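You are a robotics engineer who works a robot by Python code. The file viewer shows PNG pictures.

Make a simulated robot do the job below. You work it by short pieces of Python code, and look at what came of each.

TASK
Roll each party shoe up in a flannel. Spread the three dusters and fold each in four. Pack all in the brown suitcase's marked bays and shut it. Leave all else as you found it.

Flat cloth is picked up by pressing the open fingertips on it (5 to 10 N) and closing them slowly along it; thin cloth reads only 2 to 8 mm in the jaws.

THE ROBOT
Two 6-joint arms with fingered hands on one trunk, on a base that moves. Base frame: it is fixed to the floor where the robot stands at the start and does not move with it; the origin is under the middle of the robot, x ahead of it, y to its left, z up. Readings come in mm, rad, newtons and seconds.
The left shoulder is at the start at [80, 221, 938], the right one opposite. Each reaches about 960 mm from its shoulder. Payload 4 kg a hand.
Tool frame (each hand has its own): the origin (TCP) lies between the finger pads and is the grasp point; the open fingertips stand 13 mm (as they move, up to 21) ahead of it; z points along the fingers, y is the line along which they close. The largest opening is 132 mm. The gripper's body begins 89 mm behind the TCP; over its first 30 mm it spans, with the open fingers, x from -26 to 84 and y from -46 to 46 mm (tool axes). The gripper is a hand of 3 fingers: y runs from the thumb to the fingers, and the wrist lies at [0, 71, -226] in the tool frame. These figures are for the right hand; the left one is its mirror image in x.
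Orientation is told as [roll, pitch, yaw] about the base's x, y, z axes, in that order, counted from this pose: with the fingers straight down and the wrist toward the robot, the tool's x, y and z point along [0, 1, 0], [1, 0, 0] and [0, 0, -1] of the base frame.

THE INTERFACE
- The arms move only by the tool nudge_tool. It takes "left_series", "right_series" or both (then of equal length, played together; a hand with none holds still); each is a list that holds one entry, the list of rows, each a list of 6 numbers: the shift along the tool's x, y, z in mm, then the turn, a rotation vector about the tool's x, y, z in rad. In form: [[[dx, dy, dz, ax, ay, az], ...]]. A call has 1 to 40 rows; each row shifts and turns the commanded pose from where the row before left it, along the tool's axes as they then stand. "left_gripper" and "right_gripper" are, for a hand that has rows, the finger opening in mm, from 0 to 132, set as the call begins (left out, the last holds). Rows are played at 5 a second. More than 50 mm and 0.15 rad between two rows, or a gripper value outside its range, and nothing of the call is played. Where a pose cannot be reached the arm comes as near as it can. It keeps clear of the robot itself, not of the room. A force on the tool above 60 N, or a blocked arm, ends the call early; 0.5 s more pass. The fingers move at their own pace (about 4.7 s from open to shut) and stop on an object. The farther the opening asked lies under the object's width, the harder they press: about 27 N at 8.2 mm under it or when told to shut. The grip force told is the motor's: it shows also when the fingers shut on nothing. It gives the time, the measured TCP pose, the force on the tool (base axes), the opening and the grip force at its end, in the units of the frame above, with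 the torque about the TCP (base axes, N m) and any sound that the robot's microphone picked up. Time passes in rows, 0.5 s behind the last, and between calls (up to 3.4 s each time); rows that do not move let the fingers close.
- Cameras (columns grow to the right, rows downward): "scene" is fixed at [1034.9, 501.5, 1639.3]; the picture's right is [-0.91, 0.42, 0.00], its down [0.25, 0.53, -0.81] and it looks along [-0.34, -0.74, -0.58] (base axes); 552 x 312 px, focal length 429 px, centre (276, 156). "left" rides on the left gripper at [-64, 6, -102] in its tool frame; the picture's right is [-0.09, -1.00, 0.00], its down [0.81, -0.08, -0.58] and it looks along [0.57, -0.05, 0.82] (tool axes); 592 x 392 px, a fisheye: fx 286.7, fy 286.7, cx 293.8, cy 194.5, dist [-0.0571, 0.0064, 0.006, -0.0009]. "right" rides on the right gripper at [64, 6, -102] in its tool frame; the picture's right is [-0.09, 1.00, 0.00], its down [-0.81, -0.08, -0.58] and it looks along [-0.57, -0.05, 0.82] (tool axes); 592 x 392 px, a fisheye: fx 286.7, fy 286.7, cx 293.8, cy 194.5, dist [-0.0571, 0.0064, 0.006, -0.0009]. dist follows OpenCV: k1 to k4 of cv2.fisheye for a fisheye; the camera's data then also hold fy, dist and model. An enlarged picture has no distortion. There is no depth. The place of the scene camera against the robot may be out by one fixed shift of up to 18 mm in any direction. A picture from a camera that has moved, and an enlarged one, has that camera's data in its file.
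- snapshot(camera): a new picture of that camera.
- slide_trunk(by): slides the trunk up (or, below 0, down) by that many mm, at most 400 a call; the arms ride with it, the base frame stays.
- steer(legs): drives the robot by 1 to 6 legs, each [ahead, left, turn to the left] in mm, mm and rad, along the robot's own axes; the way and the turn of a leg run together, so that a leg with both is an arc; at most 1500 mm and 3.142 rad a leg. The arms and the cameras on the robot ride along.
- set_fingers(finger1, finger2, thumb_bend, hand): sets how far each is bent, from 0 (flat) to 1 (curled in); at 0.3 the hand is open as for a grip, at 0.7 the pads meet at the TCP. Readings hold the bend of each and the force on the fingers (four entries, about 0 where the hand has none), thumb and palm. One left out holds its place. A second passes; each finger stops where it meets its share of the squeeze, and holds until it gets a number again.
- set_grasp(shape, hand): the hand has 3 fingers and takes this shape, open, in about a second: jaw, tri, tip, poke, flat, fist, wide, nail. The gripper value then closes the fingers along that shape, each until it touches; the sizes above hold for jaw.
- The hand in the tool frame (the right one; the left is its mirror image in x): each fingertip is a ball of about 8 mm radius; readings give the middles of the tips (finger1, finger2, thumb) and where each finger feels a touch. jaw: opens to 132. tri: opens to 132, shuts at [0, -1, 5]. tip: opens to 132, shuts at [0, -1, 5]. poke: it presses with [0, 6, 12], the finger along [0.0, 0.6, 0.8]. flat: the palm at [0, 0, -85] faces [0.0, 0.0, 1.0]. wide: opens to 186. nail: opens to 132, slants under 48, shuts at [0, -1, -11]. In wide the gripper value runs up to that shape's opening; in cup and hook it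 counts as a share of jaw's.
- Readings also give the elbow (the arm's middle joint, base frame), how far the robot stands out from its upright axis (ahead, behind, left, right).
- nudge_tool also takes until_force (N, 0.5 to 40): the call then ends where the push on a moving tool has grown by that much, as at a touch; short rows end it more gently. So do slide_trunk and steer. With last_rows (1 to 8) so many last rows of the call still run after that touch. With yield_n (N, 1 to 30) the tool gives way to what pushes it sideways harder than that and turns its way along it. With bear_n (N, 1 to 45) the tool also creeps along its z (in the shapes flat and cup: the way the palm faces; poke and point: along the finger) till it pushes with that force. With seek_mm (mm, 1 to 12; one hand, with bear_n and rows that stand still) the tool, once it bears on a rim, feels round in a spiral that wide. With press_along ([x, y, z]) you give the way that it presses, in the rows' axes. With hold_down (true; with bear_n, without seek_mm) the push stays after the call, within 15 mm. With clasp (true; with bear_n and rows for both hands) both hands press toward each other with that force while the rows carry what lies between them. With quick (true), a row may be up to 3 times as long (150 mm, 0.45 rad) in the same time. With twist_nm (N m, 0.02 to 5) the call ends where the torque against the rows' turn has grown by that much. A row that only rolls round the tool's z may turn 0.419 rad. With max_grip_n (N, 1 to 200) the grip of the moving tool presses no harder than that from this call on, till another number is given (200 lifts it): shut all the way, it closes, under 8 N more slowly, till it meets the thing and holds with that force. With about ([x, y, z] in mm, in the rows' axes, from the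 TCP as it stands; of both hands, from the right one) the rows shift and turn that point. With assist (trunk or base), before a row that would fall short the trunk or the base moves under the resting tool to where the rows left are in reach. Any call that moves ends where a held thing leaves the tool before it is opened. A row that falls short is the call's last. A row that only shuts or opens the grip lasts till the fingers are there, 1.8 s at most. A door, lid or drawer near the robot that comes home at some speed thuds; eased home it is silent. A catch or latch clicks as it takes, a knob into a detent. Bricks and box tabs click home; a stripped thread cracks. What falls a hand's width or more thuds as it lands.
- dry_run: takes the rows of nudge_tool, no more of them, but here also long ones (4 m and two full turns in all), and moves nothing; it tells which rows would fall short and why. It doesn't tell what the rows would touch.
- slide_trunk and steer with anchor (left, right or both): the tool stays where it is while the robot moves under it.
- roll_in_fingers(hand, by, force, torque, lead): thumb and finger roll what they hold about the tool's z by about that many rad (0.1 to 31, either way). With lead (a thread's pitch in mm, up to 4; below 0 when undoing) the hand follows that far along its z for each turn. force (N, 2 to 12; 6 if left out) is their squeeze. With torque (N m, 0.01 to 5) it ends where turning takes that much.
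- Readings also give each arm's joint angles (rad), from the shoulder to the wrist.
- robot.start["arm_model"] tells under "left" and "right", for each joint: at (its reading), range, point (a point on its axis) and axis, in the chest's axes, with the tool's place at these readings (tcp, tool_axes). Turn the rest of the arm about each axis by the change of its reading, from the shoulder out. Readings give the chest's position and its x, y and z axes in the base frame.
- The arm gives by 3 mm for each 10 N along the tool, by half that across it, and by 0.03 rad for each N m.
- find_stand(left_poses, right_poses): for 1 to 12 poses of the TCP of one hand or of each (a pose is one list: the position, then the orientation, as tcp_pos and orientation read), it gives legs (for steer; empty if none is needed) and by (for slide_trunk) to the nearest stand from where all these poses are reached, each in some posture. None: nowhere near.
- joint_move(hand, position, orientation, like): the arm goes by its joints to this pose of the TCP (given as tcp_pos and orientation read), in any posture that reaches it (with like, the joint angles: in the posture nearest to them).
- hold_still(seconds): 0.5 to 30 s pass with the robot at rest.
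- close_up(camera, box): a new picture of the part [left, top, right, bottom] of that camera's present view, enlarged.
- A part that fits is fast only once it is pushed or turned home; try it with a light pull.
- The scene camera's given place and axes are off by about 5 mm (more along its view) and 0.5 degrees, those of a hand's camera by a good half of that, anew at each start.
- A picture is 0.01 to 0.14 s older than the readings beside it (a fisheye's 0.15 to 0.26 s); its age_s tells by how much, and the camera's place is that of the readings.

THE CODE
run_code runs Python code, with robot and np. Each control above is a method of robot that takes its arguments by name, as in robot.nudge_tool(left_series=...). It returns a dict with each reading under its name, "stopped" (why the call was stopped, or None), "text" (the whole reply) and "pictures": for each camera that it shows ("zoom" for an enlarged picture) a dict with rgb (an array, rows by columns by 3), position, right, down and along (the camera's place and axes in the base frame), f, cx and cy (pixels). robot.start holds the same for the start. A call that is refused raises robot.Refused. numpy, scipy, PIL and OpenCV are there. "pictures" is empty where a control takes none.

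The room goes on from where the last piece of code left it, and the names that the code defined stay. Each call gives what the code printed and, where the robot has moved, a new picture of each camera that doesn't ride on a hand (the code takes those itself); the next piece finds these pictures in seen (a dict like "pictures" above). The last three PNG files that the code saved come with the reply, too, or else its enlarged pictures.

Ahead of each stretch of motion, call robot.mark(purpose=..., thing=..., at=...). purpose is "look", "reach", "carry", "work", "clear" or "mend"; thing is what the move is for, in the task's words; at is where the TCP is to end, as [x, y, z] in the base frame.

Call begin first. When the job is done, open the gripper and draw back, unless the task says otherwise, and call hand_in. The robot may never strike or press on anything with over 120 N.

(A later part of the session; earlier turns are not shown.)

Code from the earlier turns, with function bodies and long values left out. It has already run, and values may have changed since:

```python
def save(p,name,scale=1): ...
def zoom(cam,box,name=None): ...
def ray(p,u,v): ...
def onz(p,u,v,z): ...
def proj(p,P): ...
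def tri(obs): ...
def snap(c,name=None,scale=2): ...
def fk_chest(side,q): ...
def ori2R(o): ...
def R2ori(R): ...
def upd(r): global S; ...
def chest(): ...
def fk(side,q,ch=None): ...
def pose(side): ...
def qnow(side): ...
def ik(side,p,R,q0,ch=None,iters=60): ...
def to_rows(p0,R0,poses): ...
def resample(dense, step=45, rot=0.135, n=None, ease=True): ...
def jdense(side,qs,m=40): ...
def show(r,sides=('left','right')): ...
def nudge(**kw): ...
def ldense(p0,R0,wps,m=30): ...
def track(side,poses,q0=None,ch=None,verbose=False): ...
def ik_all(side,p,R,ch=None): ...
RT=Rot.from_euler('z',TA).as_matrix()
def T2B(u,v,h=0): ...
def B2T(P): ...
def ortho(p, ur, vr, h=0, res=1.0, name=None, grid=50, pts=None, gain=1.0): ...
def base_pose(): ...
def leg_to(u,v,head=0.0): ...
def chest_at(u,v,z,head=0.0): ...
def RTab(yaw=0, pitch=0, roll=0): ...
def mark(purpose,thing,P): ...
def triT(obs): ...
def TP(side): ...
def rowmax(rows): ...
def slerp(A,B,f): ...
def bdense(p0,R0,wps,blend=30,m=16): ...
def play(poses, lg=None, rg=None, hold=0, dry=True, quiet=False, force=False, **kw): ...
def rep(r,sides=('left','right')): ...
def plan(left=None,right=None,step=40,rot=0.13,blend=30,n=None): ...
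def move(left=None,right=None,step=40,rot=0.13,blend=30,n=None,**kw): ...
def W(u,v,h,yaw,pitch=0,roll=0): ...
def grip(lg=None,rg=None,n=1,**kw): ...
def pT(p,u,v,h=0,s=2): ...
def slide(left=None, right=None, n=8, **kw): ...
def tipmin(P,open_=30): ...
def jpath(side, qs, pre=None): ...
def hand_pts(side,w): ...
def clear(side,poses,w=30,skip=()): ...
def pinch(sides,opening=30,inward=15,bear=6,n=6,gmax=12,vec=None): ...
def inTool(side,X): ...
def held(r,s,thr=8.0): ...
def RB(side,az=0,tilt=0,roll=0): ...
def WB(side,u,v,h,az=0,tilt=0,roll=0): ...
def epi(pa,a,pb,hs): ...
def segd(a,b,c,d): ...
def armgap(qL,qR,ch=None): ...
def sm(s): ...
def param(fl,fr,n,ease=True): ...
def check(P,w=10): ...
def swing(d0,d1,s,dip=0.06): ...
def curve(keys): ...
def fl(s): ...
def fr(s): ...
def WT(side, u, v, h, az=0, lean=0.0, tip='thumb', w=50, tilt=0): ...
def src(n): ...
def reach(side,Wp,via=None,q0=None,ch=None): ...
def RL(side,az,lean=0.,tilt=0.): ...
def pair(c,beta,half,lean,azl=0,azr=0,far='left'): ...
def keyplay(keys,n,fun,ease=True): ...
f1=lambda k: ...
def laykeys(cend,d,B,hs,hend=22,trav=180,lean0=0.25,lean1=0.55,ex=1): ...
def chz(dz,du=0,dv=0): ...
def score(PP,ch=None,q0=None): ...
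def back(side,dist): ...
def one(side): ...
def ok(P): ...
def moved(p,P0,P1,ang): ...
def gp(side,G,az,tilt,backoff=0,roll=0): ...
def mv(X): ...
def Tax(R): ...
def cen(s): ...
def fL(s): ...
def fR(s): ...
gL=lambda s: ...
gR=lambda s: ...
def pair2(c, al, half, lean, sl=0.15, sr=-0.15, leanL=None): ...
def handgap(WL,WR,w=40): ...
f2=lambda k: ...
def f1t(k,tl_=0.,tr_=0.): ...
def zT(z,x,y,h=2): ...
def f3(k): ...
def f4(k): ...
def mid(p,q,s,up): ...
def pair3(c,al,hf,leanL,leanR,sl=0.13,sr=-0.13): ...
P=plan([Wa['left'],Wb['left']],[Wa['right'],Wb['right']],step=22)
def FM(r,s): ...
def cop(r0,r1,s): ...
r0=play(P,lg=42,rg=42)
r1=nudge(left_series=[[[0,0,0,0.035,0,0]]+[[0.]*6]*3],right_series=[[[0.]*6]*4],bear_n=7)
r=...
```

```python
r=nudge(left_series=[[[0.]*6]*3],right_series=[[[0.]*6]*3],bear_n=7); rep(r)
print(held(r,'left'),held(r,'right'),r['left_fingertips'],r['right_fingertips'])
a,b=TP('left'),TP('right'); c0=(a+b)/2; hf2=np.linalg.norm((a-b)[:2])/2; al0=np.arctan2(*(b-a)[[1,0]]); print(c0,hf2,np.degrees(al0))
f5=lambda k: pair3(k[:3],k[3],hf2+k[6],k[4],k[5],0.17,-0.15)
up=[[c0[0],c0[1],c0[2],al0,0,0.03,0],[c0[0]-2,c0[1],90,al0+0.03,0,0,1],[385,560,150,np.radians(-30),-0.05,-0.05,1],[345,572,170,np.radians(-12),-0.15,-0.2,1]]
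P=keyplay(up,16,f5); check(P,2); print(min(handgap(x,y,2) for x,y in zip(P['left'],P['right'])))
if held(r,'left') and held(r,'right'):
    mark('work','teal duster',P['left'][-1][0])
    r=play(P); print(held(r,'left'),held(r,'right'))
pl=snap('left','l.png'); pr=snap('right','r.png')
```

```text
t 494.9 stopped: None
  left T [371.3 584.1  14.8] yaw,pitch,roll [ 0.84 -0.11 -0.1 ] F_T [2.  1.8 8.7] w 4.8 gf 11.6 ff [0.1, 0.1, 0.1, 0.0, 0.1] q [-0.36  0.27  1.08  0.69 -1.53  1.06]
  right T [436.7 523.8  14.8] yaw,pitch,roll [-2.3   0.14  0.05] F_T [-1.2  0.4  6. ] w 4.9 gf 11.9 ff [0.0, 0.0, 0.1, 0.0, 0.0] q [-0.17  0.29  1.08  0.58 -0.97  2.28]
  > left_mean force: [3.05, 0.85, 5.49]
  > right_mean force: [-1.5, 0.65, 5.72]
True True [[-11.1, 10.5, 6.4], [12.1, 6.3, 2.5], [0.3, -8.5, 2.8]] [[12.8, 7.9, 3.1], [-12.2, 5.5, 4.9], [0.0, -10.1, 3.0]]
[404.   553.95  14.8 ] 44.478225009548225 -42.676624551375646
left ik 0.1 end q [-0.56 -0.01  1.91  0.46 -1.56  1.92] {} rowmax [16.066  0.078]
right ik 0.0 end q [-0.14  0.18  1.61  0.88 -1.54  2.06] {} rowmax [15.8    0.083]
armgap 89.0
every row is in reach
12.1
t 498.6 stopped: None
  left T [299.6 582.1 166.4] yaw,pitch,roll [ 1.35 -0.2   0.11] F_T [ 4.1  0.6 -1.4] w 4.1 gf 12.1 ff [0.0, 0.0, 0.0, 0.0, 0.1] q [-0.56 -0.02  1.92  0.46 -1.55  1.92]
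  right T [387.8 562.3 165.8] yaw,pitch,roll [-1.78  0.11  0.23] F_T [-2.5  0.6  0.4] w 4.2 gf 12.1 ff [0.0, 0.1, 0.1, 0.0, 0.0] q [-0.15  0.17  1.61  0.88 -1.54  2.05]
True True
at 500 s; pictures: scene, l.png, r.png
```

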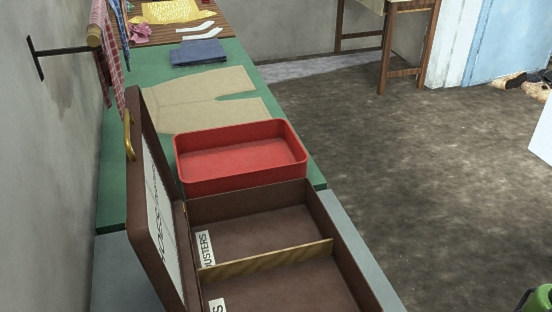

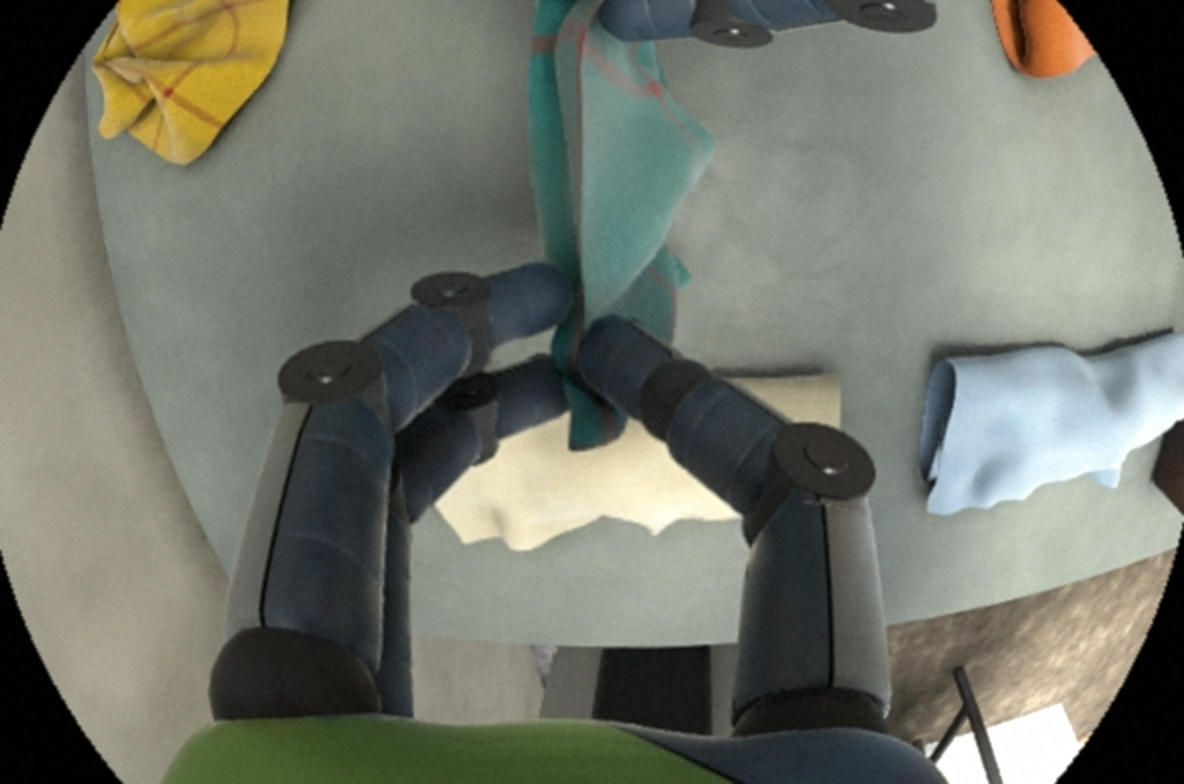

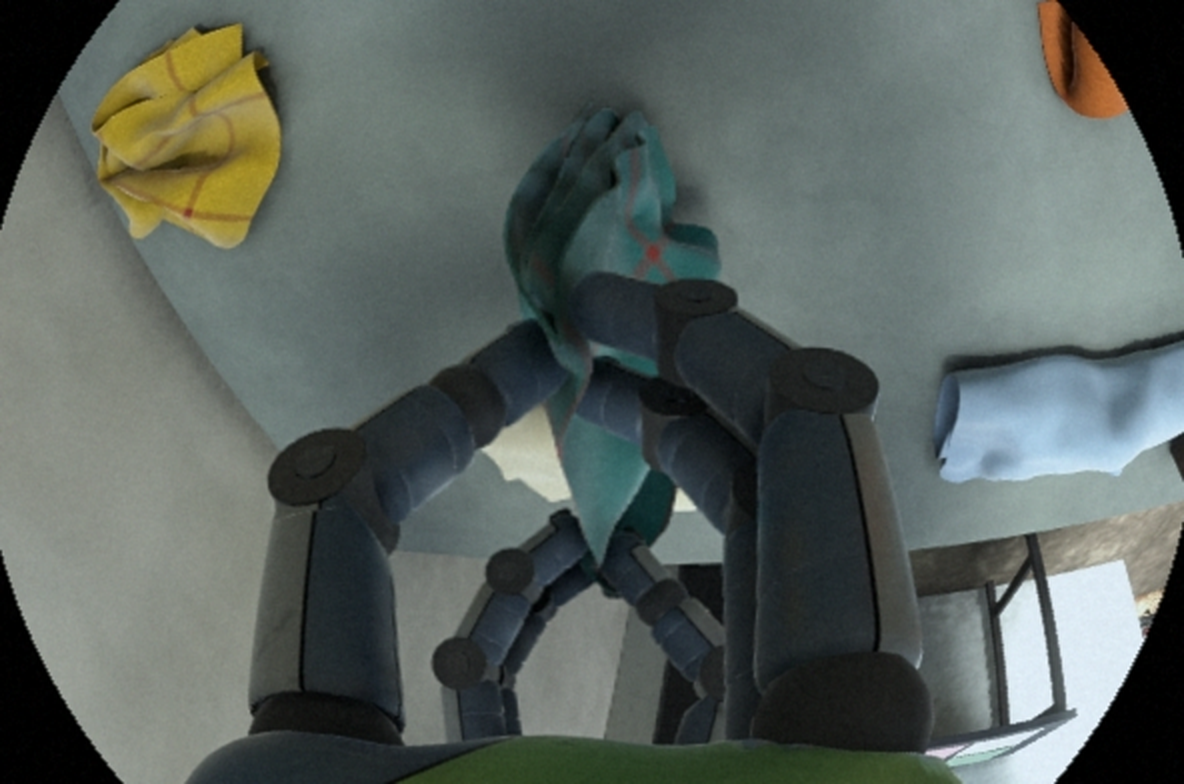

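```python
a,b=TP('left'),TP('right'); c1=(a+b)/2
keys=[[c1[0],c1[1],c1[2],np.radians(-12),-0.15,-0.2,1],[328,560,160,-0.05,-0.2,-0.3,0.5],[323,535,140,0,-0.25,-0.35,0.5],[323,497,108,0,-0.28,-0.4,0.5],[323,440,62,0,-0.32,-0.45,0.5],[323,400,34,0,-0.35,-0.45,0.5],[323,380,25,0,-0.35,-0.45,0.5]]
P=keyplay(keys,20,f5); check(P,2); print(min(handgap(x,y,30) for x,y in zip(P['left'],P['right'])))
mark('work','teal duster',P['right'][-1][0])
r=play(P); print(held(r,'left'),held(r,'right'))
pl=snap('left','l.png'); pr=snap('right','r.png')
```

```text
left ik 0.0 end q [-1.01  0.5   0.78  0.09 -0.92  2.45] {} rowmax [15.412  0.079]
right ik 0.0 end q [ 0.35  0.38  0.79  0.99 -1.8   1.14] {'lid': (23.9, 19)} rowmax [15.412  0.08 ]
armgap 90.0
every row is in reach
17.2
t 504.3 stopped: None
  left T [278.8 379.5  23.7] yaw,pitch,roll [ 1.57 -0.16  0.35] F_T [ 3.6  0.9 -0.6] w 3.9 gf 12.2 ff [0.1, 0.1, 0.0, 0.0, 0.1] q [-1.01  0.5   0.79  0.09 -0.93  2.46]
  right T [368.7 379.   24.6] yaw,pitch,roll [-1.57  0.15  0.45] F_T [-1.8  0.4  0.5] w 4.1 gf 12.2 ff [0.0, 0.0, 0.0, 0.0, 0.0] q [ 0.35  0.36  0.82  0.99 -1.8   1.15]
True True
at 505 s; pictures: scene, l.png, r.png
```

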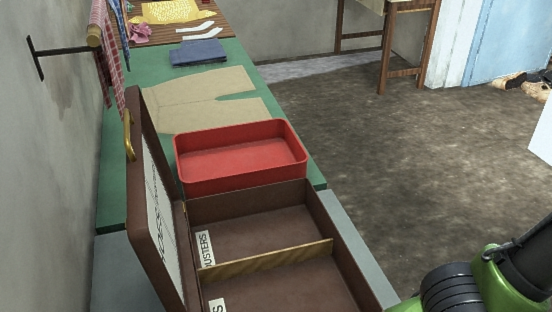

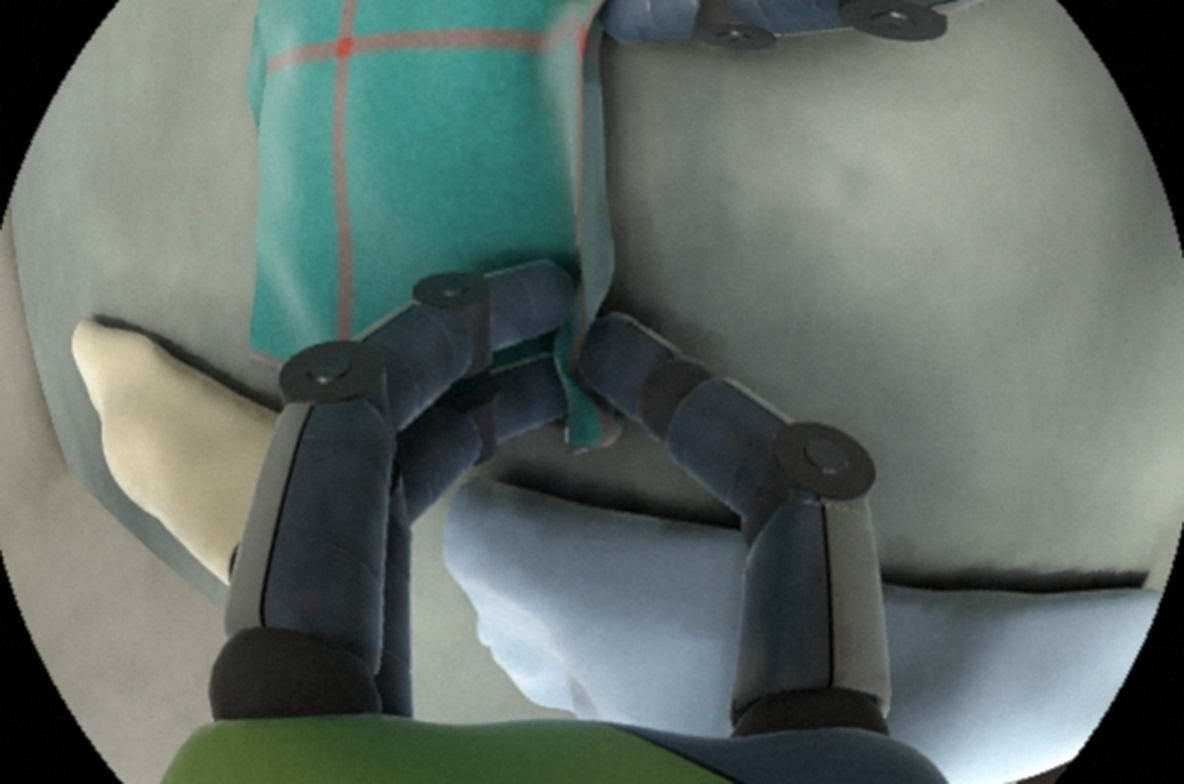

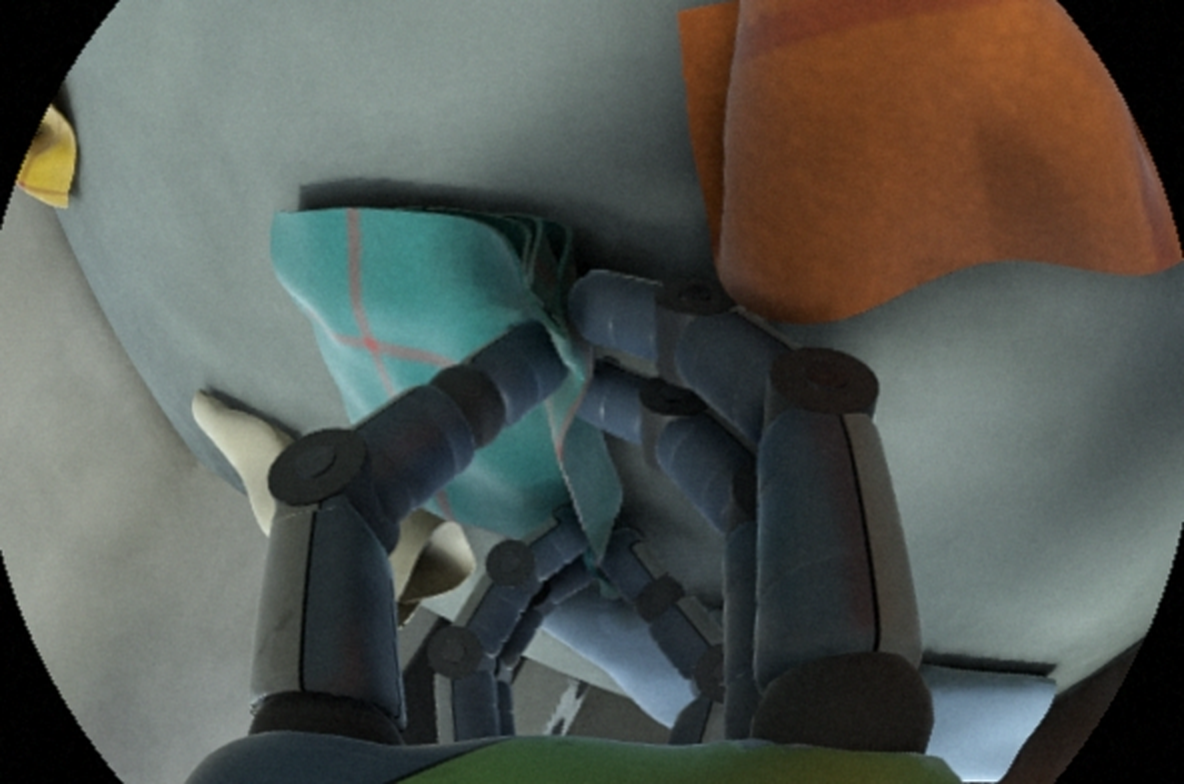

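```python
p=snap('scene','s.png')
```

```text
at 505 s; pictures: s.png
```

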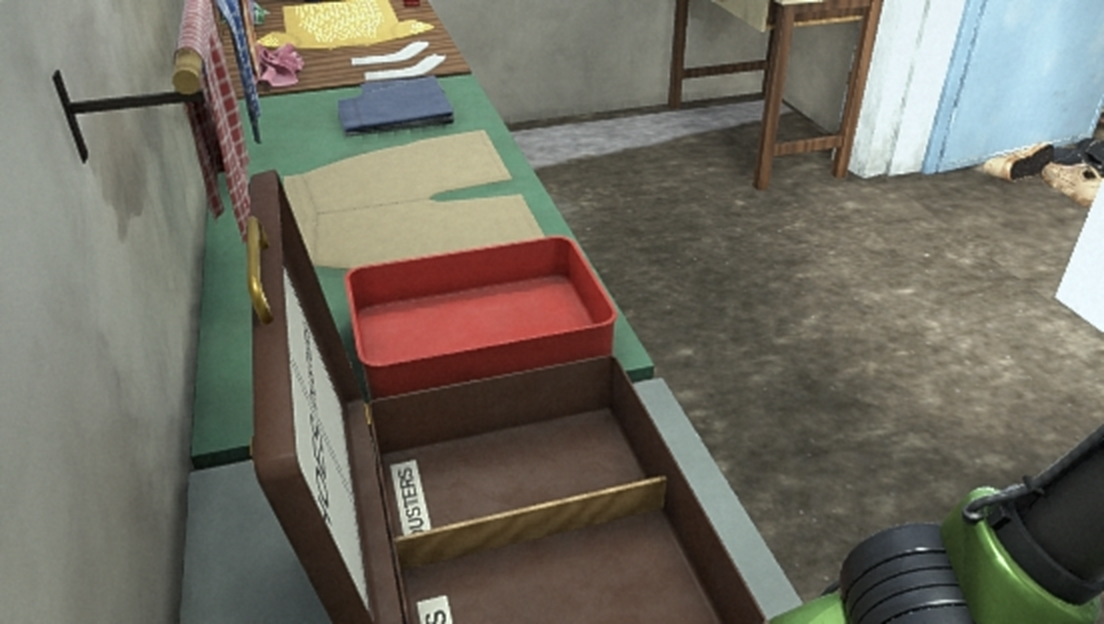

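```python
pl=snap('left','l.png'); pr=snap('right','r.png')
print(TP('left'),TP('right'))
```

```text
[278.8 379.5  23.7] [368.7 379.   24.6]
at 505 s; pictures: l.png, r.png
```

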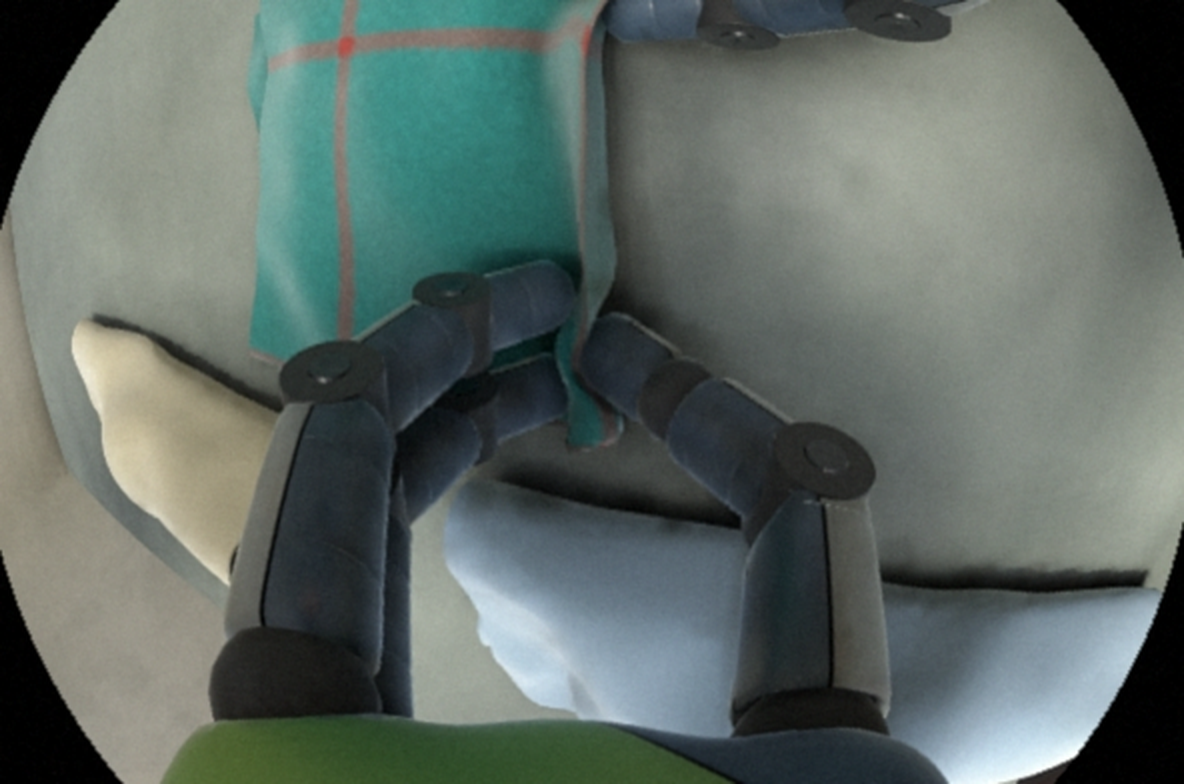

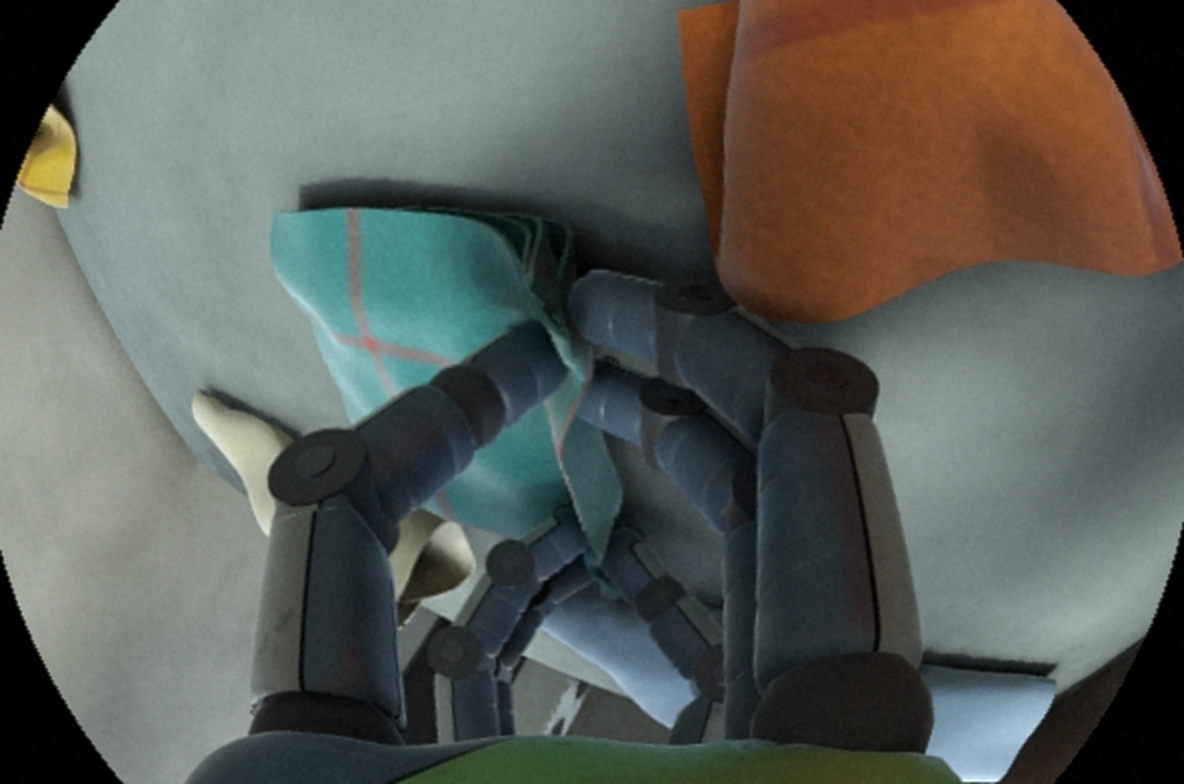

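```python
WL=back('left',70); WR=back('right',70)
mark('clear','teal duster',WL[0])
L=[pose('left')]*3; R_=[pose('right')]*3
P=plan([WL],[WR],step=20)
P={'left':L+P['left'],'right':R_+P['right']}
print(clear('right',P['right'],28),clear('left',P['left'],28),handgap(WL,WR,28))
r=play(P,lg=28,rg=28)
pl=snap('left','l.png'); pr=snap('right','r.png')
```

```text
{'lid': (-8.2, 7)} {} 37.7
left hand would fall short: row 5, 6, 7 (row 5: the arm would meet the other arm; short by 10.0 mm and 0.0 rad; the last pose is in reach with the trunk moved by -200.0 mm; with assist the robot looks for a place from which the rows are in reach)
left fingertips at the last pose, as now bent (base frame): [[839.0, 321.0, 868.0], [815.0, 323.0, 865.0], [824.0, 306.0, 863.0]]
right fingertips at the last pose, as now bent (base frame): [[947.0, 282.0, 861.0], [924.0, 288.0, 863.0], [938.0, 299.0, 870.0]]
Traceback (most recent call last):
  File "code195", line 7, in <module>
    r=play(P,lg=28,rg=28)
  File "code23", line 31, in play
    if not force: raise RuntimeError('not in reach')
                  ^^^^^^^^^^^^^^^^^^^^^^^^^^^^^^^^^^
RuntimeError: not in reach
at 505 s; pictures: scene
```

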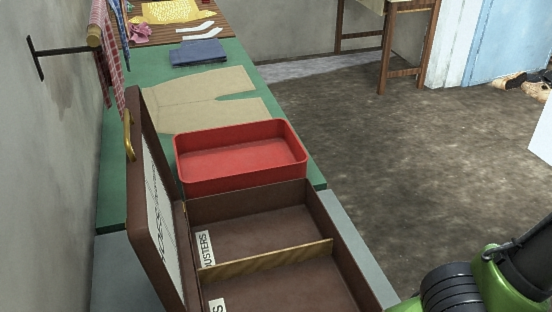

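```python
kl=[back('left',18),(T2B(275,385,85),RL('left',0,-0.1,0.2)),(T2B(300,560,190),RL('left',0,0,0.3)),WB('left',380,770,170,0.0,0.35)]
kr=[back('right',18),(T2B(372,380,85),RL('right',0,-0.3,-0.1)),(T2B(375,440,170),RL('right',0,-0.1,0.0)),WB('right',380,500,190,0.0,0.1)]
P=plan(kl,kr,step=38,blend=25)
P={'left':[pose('left')]*3+P['left'],'right':[pose('right')]*3+P['right']}
check(P,28); print(len(P['left']))
for a,b in zip(P['left'],P['right']): print(B2T(a[0]).round(),B2T(b[0]).round(),handgap(a,b,28))
```

```text
left ik 0.1 end q [ 0.06 -0.08  1.93  0.72 -1.56  1.48] {} rowmax [36.177  0.124]
right ik 0.1 end q [-0.13  0.09  1.85  0.68 -1.69  1.83] {'lid': (19.6, 3)} rowmax [16.243  0.052]
armgap 90.0
every row is in reach
18
[279. 380.  24.] [369. 379.  25.] 16.6
[279. 380.  24.] [369. 379.  25.] 16.6
[279. 380.  24.] [369. 379.  25.] 16.6
[276. 375.  41.] [370. 376.  32.] 21.2
[275. 380.  66.] [371. 374.  48.] 27.4
[277. 397.  91.] [372. 376.  64.] 36.8
[281. 427. 110.] [372. 380.  79.] 46.8
[285. 458. 129.] [372. 387.  94.] 60.1
[290. 489. 147.] [373. 396. 108.] 69.5
[294. 520. 166.] [373. 405. 121.] 69.9
[299. 551. 183.] [374. 415. 134.] 75.0
[309. 585. 188.] [374. 424. 147.] 78.3
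[322. 618. 184.] [375. 434. 160.] 81.1
[335. 652. 181.] [376. 447. 170.] 89.6
[348. 686. 178.] [377. 462. 177.] 101.2
[361. 719. 175.] [378. 477. 182.] 115.1
[374. 753. 172.] [379. 492. 187.] 130.9
[380. 770. 170.] [380. 500. 190.] 139.4
at 505 s; pictures: scene
```

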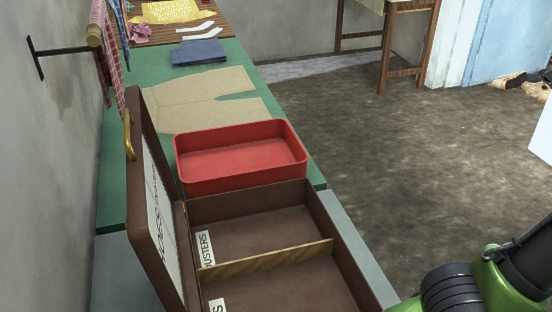

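```python
mark('clear','teal duster',P['right'][-1][0])
r=play(P,lg=28,rg=28)
pl=snap('left','l.png'); pr=snap('right','r.png')
ortho(pr,(200,480),(320,600),h=8,res=0.4,name='o.png');
```

```text
t 509.6 stopped: None
  left T [379.2 771.  170.5] yaw,pitch,roll [ 1.57 -0.35 -0.  ] F_T [ 1.1 -0.1 -1.4] w 28.6 gf 0.1 ff [0.0, 0.0, 0.0, 0.0, 0.0] q [ 0.06 -0.09  1.95  0.72 -1.56  1.48]
  right T [380.6 499.9 191. ] yaw,pitch,roll [-1.57 -0.1   0.  ] F_T [-0.3 -0.3 -0.7] w 28.1 gf 0.2 ff [0.0, 0.0, 0.1, 0.0, 0.1] q [-0.12  0.08  1.86  0.69 -1.7   1.83]
at 510 s; pictures: scene, l.png, r.png, o.png
```

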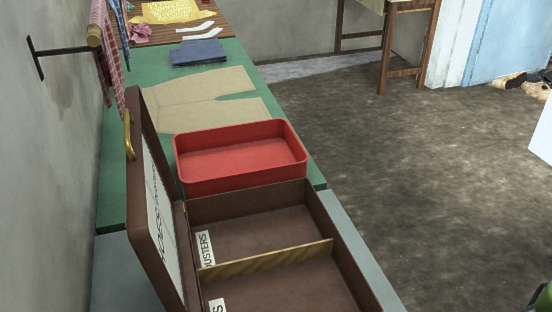

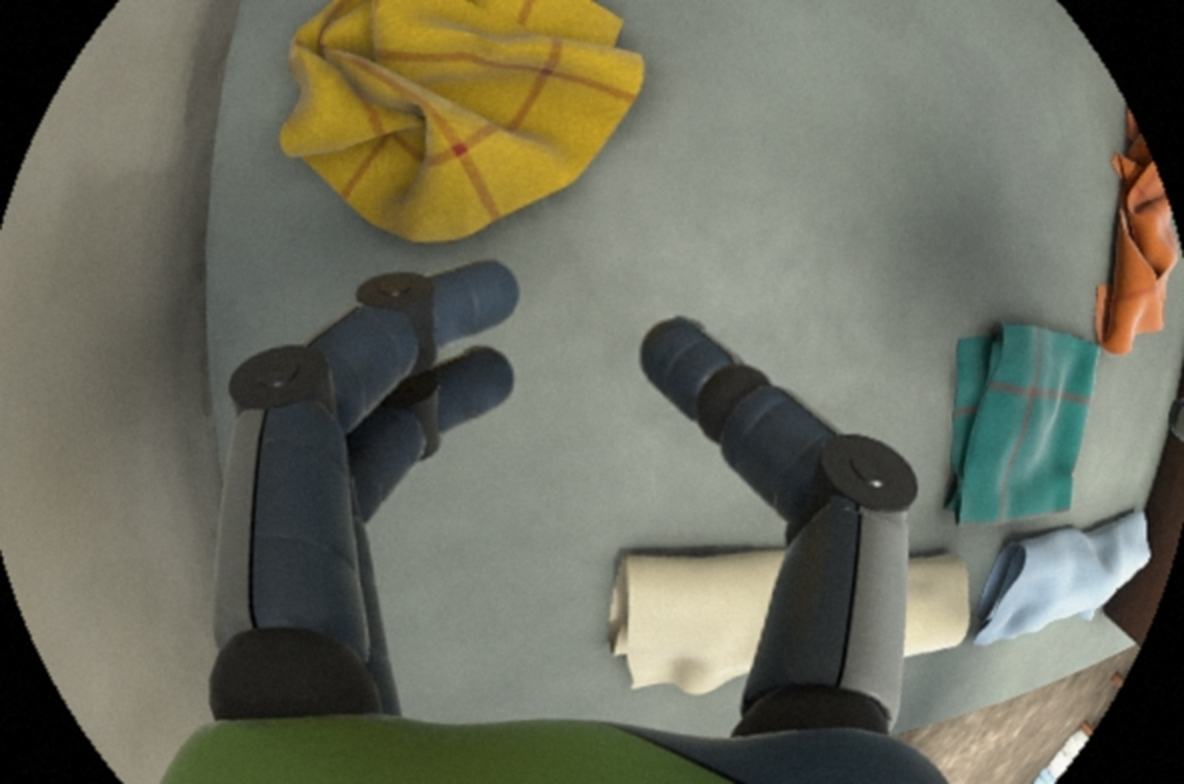

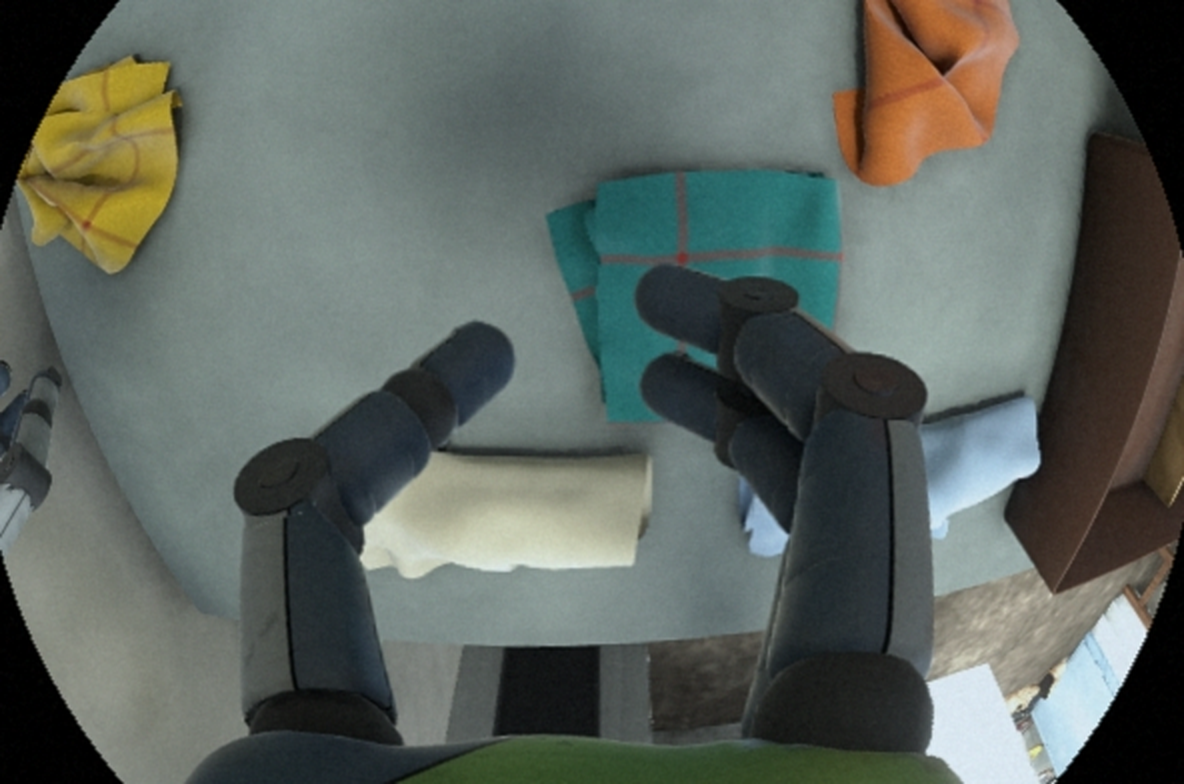

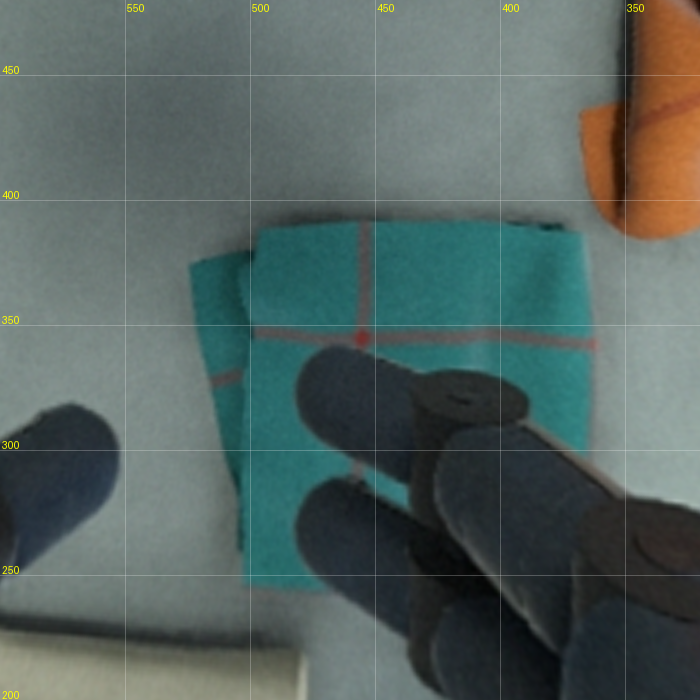

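```python
zl=zoom('left',[130,0,330,130],'zl.png'); zr=zoom('right',[0,15,120,145],'zr.png')
ortho(pl,(370,600),(720,980),h=10,res=0.3,name='o.png');
print(zl['rgb'].shape,zr['rgb'].shape)
```

```text
(592, 592, 3) (592, 592, 3)
at 510 s; pictures: zl.png, zr.png, o.png
```

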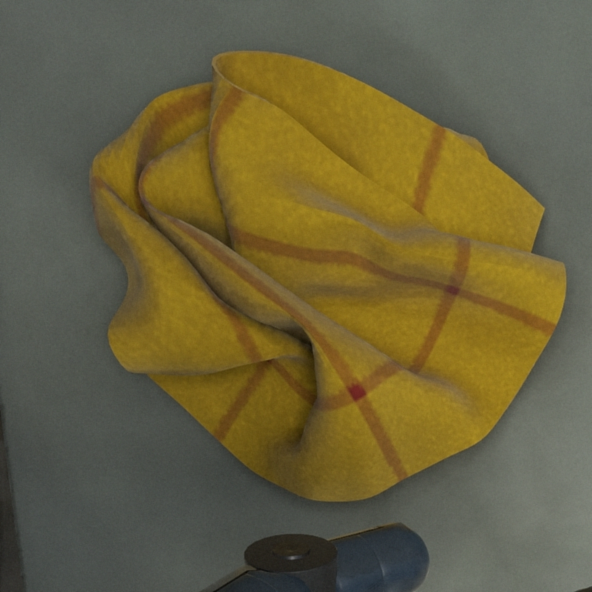

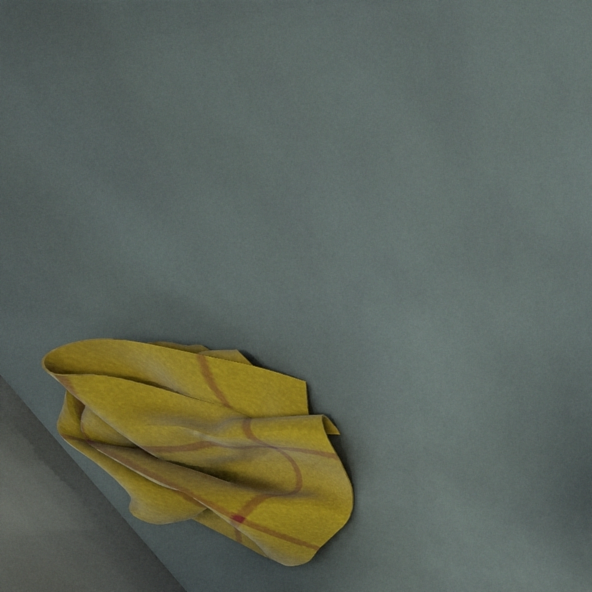

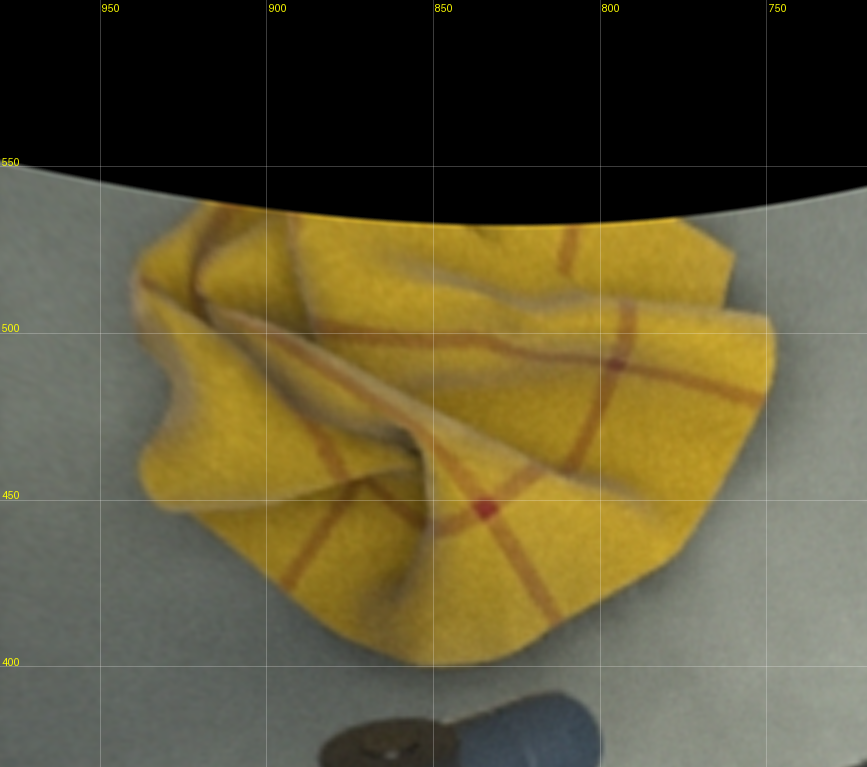

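```python
for nm,a,b in [('dot1',(454,291),(243,447)),('stripe1 end',(553,330),(340,458)),('ridge end',(565,265),(323,417)),('c1',(544,208),(305,381)),('c3',(478,140),(238,351)),('dot2',(357,392),(238,520)),('lobe',(118,358),(137,517)),('stripe2 end',(404,478),(318,548)),('stripe3 end',(218,437),(268,557)),('ridge stripe',(464,240),(248,418)),('uturn',(213,62),(42,362))]:
    print(nm,triT([(zl,*a),(zr,*b)]))
z1=zoom('left',[255,0,335,80],'zl.png'); z2=zoom('right',[55,25,105,75],'zr.png'); z3=zoom('left',[135,45,225,125],'z3.png')
```

```text
dot1 (array([483.5, 793.1,  35.1]), array([0.8, 0.8]))
stripe1 end (array([477.4, 750.9,   8.2]), array([2.5, 2.5]))
ridge end (array([503.3, 748.5,   7.5]), array([1.8, 1.8]))
c1 (array([528.1, 758.7,  -4.2]), array([1.7, 1.7]))
c3 (array([545.3, 788.3,   5. ]), array([1.5, 1.5]))
dot2 (array([440.8, 827.5,  41.3]), array([1.9, 1.9]))
lobe (array([448.9, 923.7,  30.1]), array([0.3, 0.3]))
stripe2 end (array([411.9, 812.3,   9.1]), array([1.5, 1.5]))
stripe3 end (array([415.1, 903.9, -18.4]), array([10.8, 10.8]))
ridge stripe (array([503.7, 790.8,  22.6]), array([0.9, 0.9]))
uturn (array([537.3, 875.5,  46.6]), array([1.6, 1.6]))
at 510 s; pictures: zl.png, zr.png, z3.png
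```

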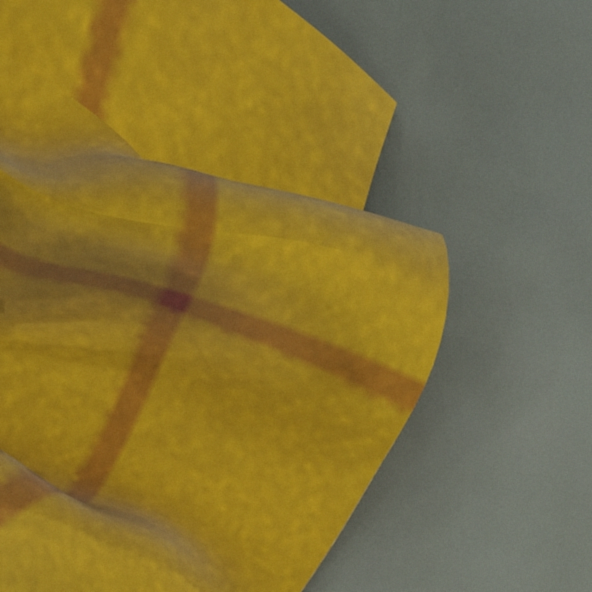

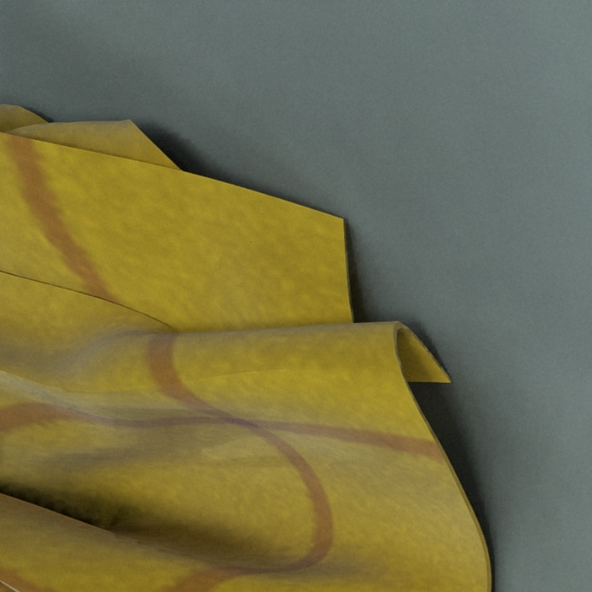

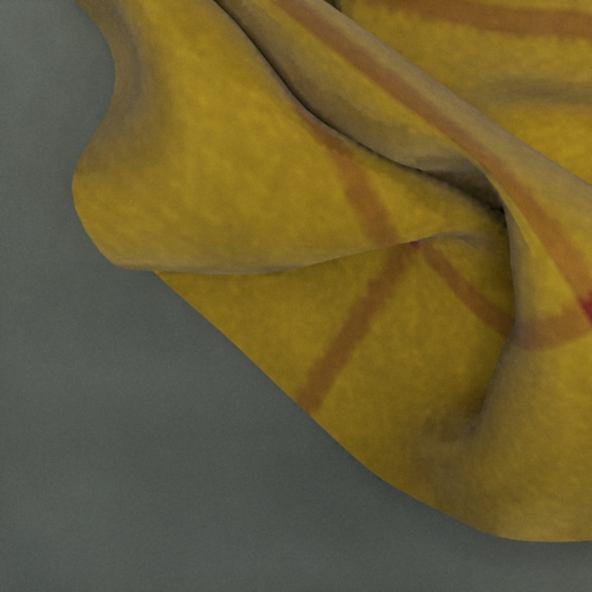

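```python
D=np.radians
Rr=RL('right',D(97),0.3,0.33)
G=np.array([492,766,21.])
WG=(T2B(*G),Rr)
print('y axis',(RT.T@Rr[:,1]).round(2),'z',(RT.T@Rr[:,2]).round(2))
dzt=-145
pre=(WG[0]-Rr[:,2]*55+np.array([0,0,-dzt]),Rr)
WLw=(T2B(345,815,140-dzt),RL('left',D(-15),-0.1,0.55))
P=plan([WLw],[(T2B(440,640,215),RL('right',D(55),0.2,0.25)),pre],step=42,rot=0.14)
check(P,30)
q={s:track(s,P[s])[0][-1] for s in P}
print(score({'right':[WG]},chz(dzt),q), handgap((WLw[0]+[0,0,dzt],WLw[1]),WG,30))
```

```text
y axis [0.95 0.12 0.3 ] z [ 0.24  0.36 -0.9 ]
left ik 0.1 end q [ 0.25 -0.12  2.29  0.84 -1.92  1.23] {} rowmax [9.797 0.027]
right ik 0.0 end q [-0.5   0.69  1.01  0.43 -1.97  0.33] {} rowmax [20.809  0.136]
armgap 159.0
every row is in reach
{'right': (0.1, 'q5', 1.74, 'q6', 0.25, 'elb', 0.65)} 77.8
at 510 s; pictures: scene
```

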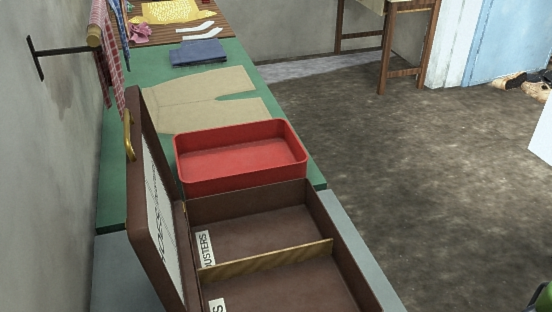

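```python
mark('reach','yellow duster',WG[0])
r=play(P,lg=36,rg=32)
r=upd(robot.slide_trunk(by=dzt)); rep(r)
pl=snap('left','l.png'); pr=snap('right','r.png')
```

```text
t 513.6 stopped: None
  left T [343.8 814.6 284.9] yaw,pitch,roll [ 1.27 -0.56 -0.06] F_T [ 1.3  0.2 -2.8] w 36.0 gf 0.1 ff [0.1, 0.1, 0.0, 0.0, 0.1] q [ 0.25 -0.13  2.3   0.84 -1.92  1.24]
  right T [479.5 745.8 216.4] yaw,pitch,roll [ 0.22 -0.24  0.37] F_T [ 0.9  0.7 -0.2] w 31.8 gf 0.0 ff [0.0, 0.0, 0.0, 0.0, 0.0] q [-0.5   0.68  1.04  0.42 -1.98  0.34]
t 515.9 stopped: None
  left T [343.9 814.6 140.2] yaw,pitch,roll [ 1.27 -0.56 -0.06] F_T [ 1.2  0.2 -1.2] w 36.0 gf 0.1 ff [0.2, 0.0, 0.1, 0.0, 0.1] q [ 0.25 -0.13  2.3   0.84 -1.92  1.24]
  right T [479.3 746.6  72.3] yaw,pitch,roll [ 0.22 -0.24  0.37] F_T [0.8 0.8 0.7] w 31.8 gf 0.0 ff [0.0, 0.0, 0.0, 0.0, 0.0] q [-0.5   0.68  1.04  0.42 -1.99  0.34]
at 516 s; pictures: scene, l.png, r.png
```

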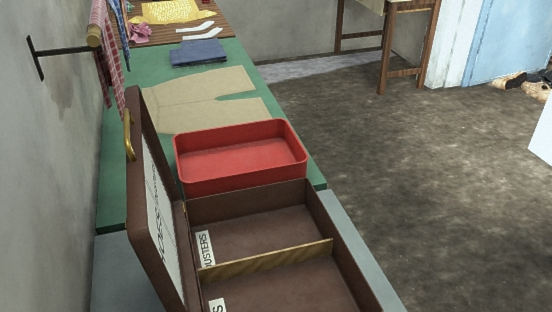

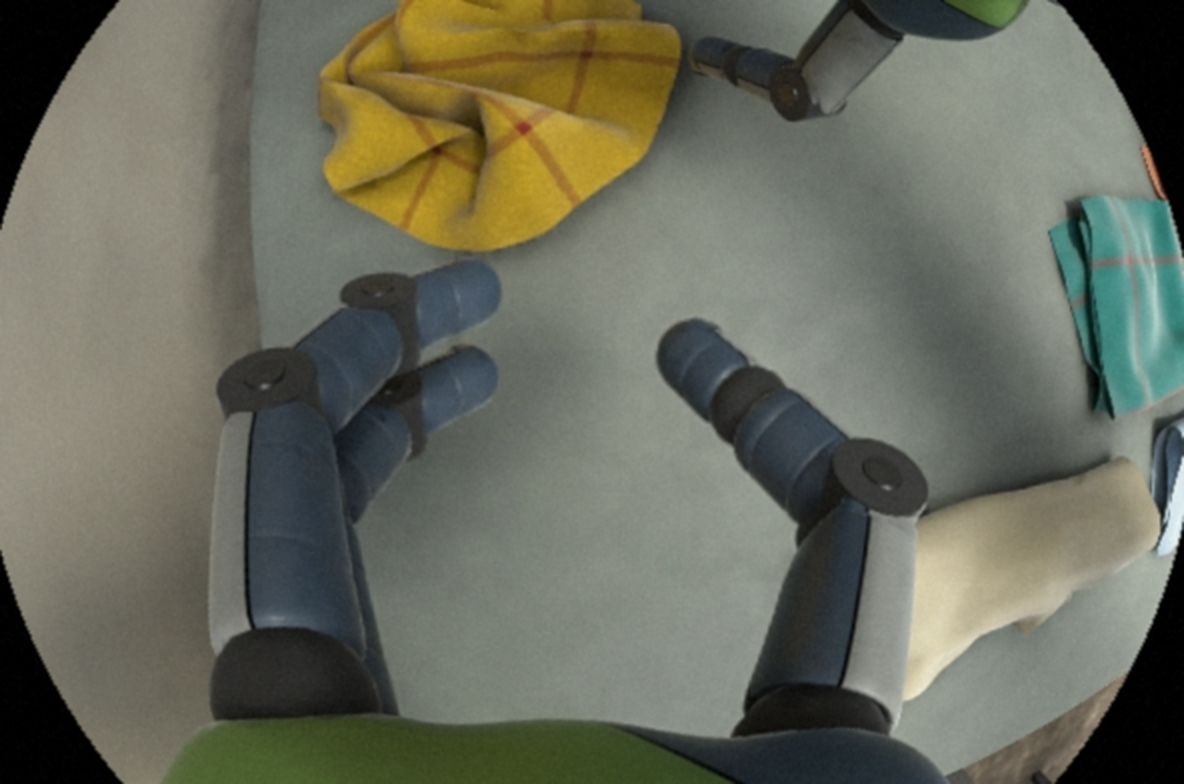

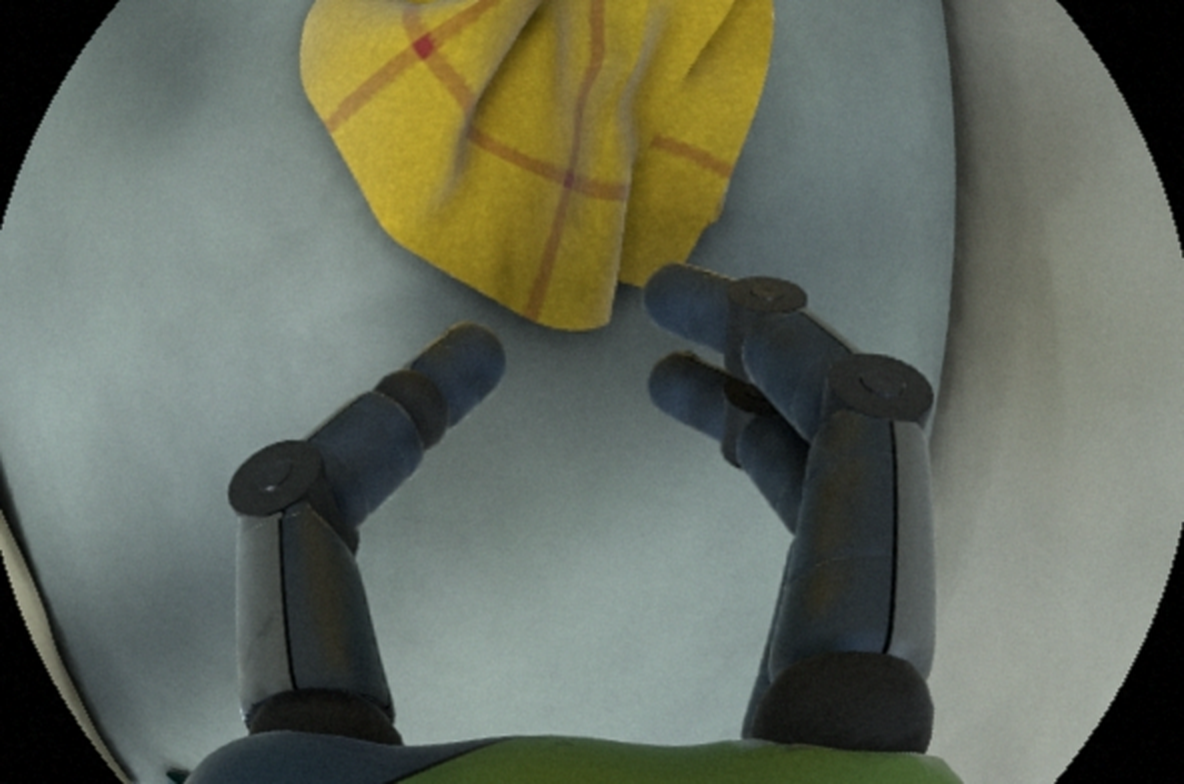

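```python
for nm,a,b in [('dot1',(588,54),(571,181)),('s1 end',(679,62),(531,318)),('dot2',(525,129),(424,46)),('s2 end',(577,204),(329,131)),('ridge stripe',(590,22),(626,191)),('ridge end',(677,27),(607,323))]:
    print(nm,triT([(pl,a[0]/2,a[1]/2),(pr,b[0]/2,b[1]/2)]))
zl=zoom('left',[140,40,260,130],'zl.png'); zr=zoom('right',[230,60,370,180],'zr.png')
print(pT(pl,408,230,2),pT(pl,337,193,2),pT(pl,437,151,2),pT(pl,470,249,2))
```

```text
dot1 (array([488.3, 792.6,  18.1]), array([2.4, 2.4]))
s1 end (array([476.2, 751.1,  20.1]), array([2.4, 2.4]))
dot2 (array([442.3, 826.2,  42. ]), array([2.2, 2.2]))
s2 end (array([413.6, 810.6,  11.7]), array([3.1, 3.1]))
ridge stripe (array([502.9, 789.2,  26. ]), array([1.9, 1.9]))
ridge end (array([501.3, 747.2,  14.8]), array([0.9, 0.9]))
[423.6 896.5   2. ] [454.9 934.1   2. ] [461.4 876.7   2. ] [406.6 866.8   2. ]
at 516 s; pictures: zl.png, zr.png
```

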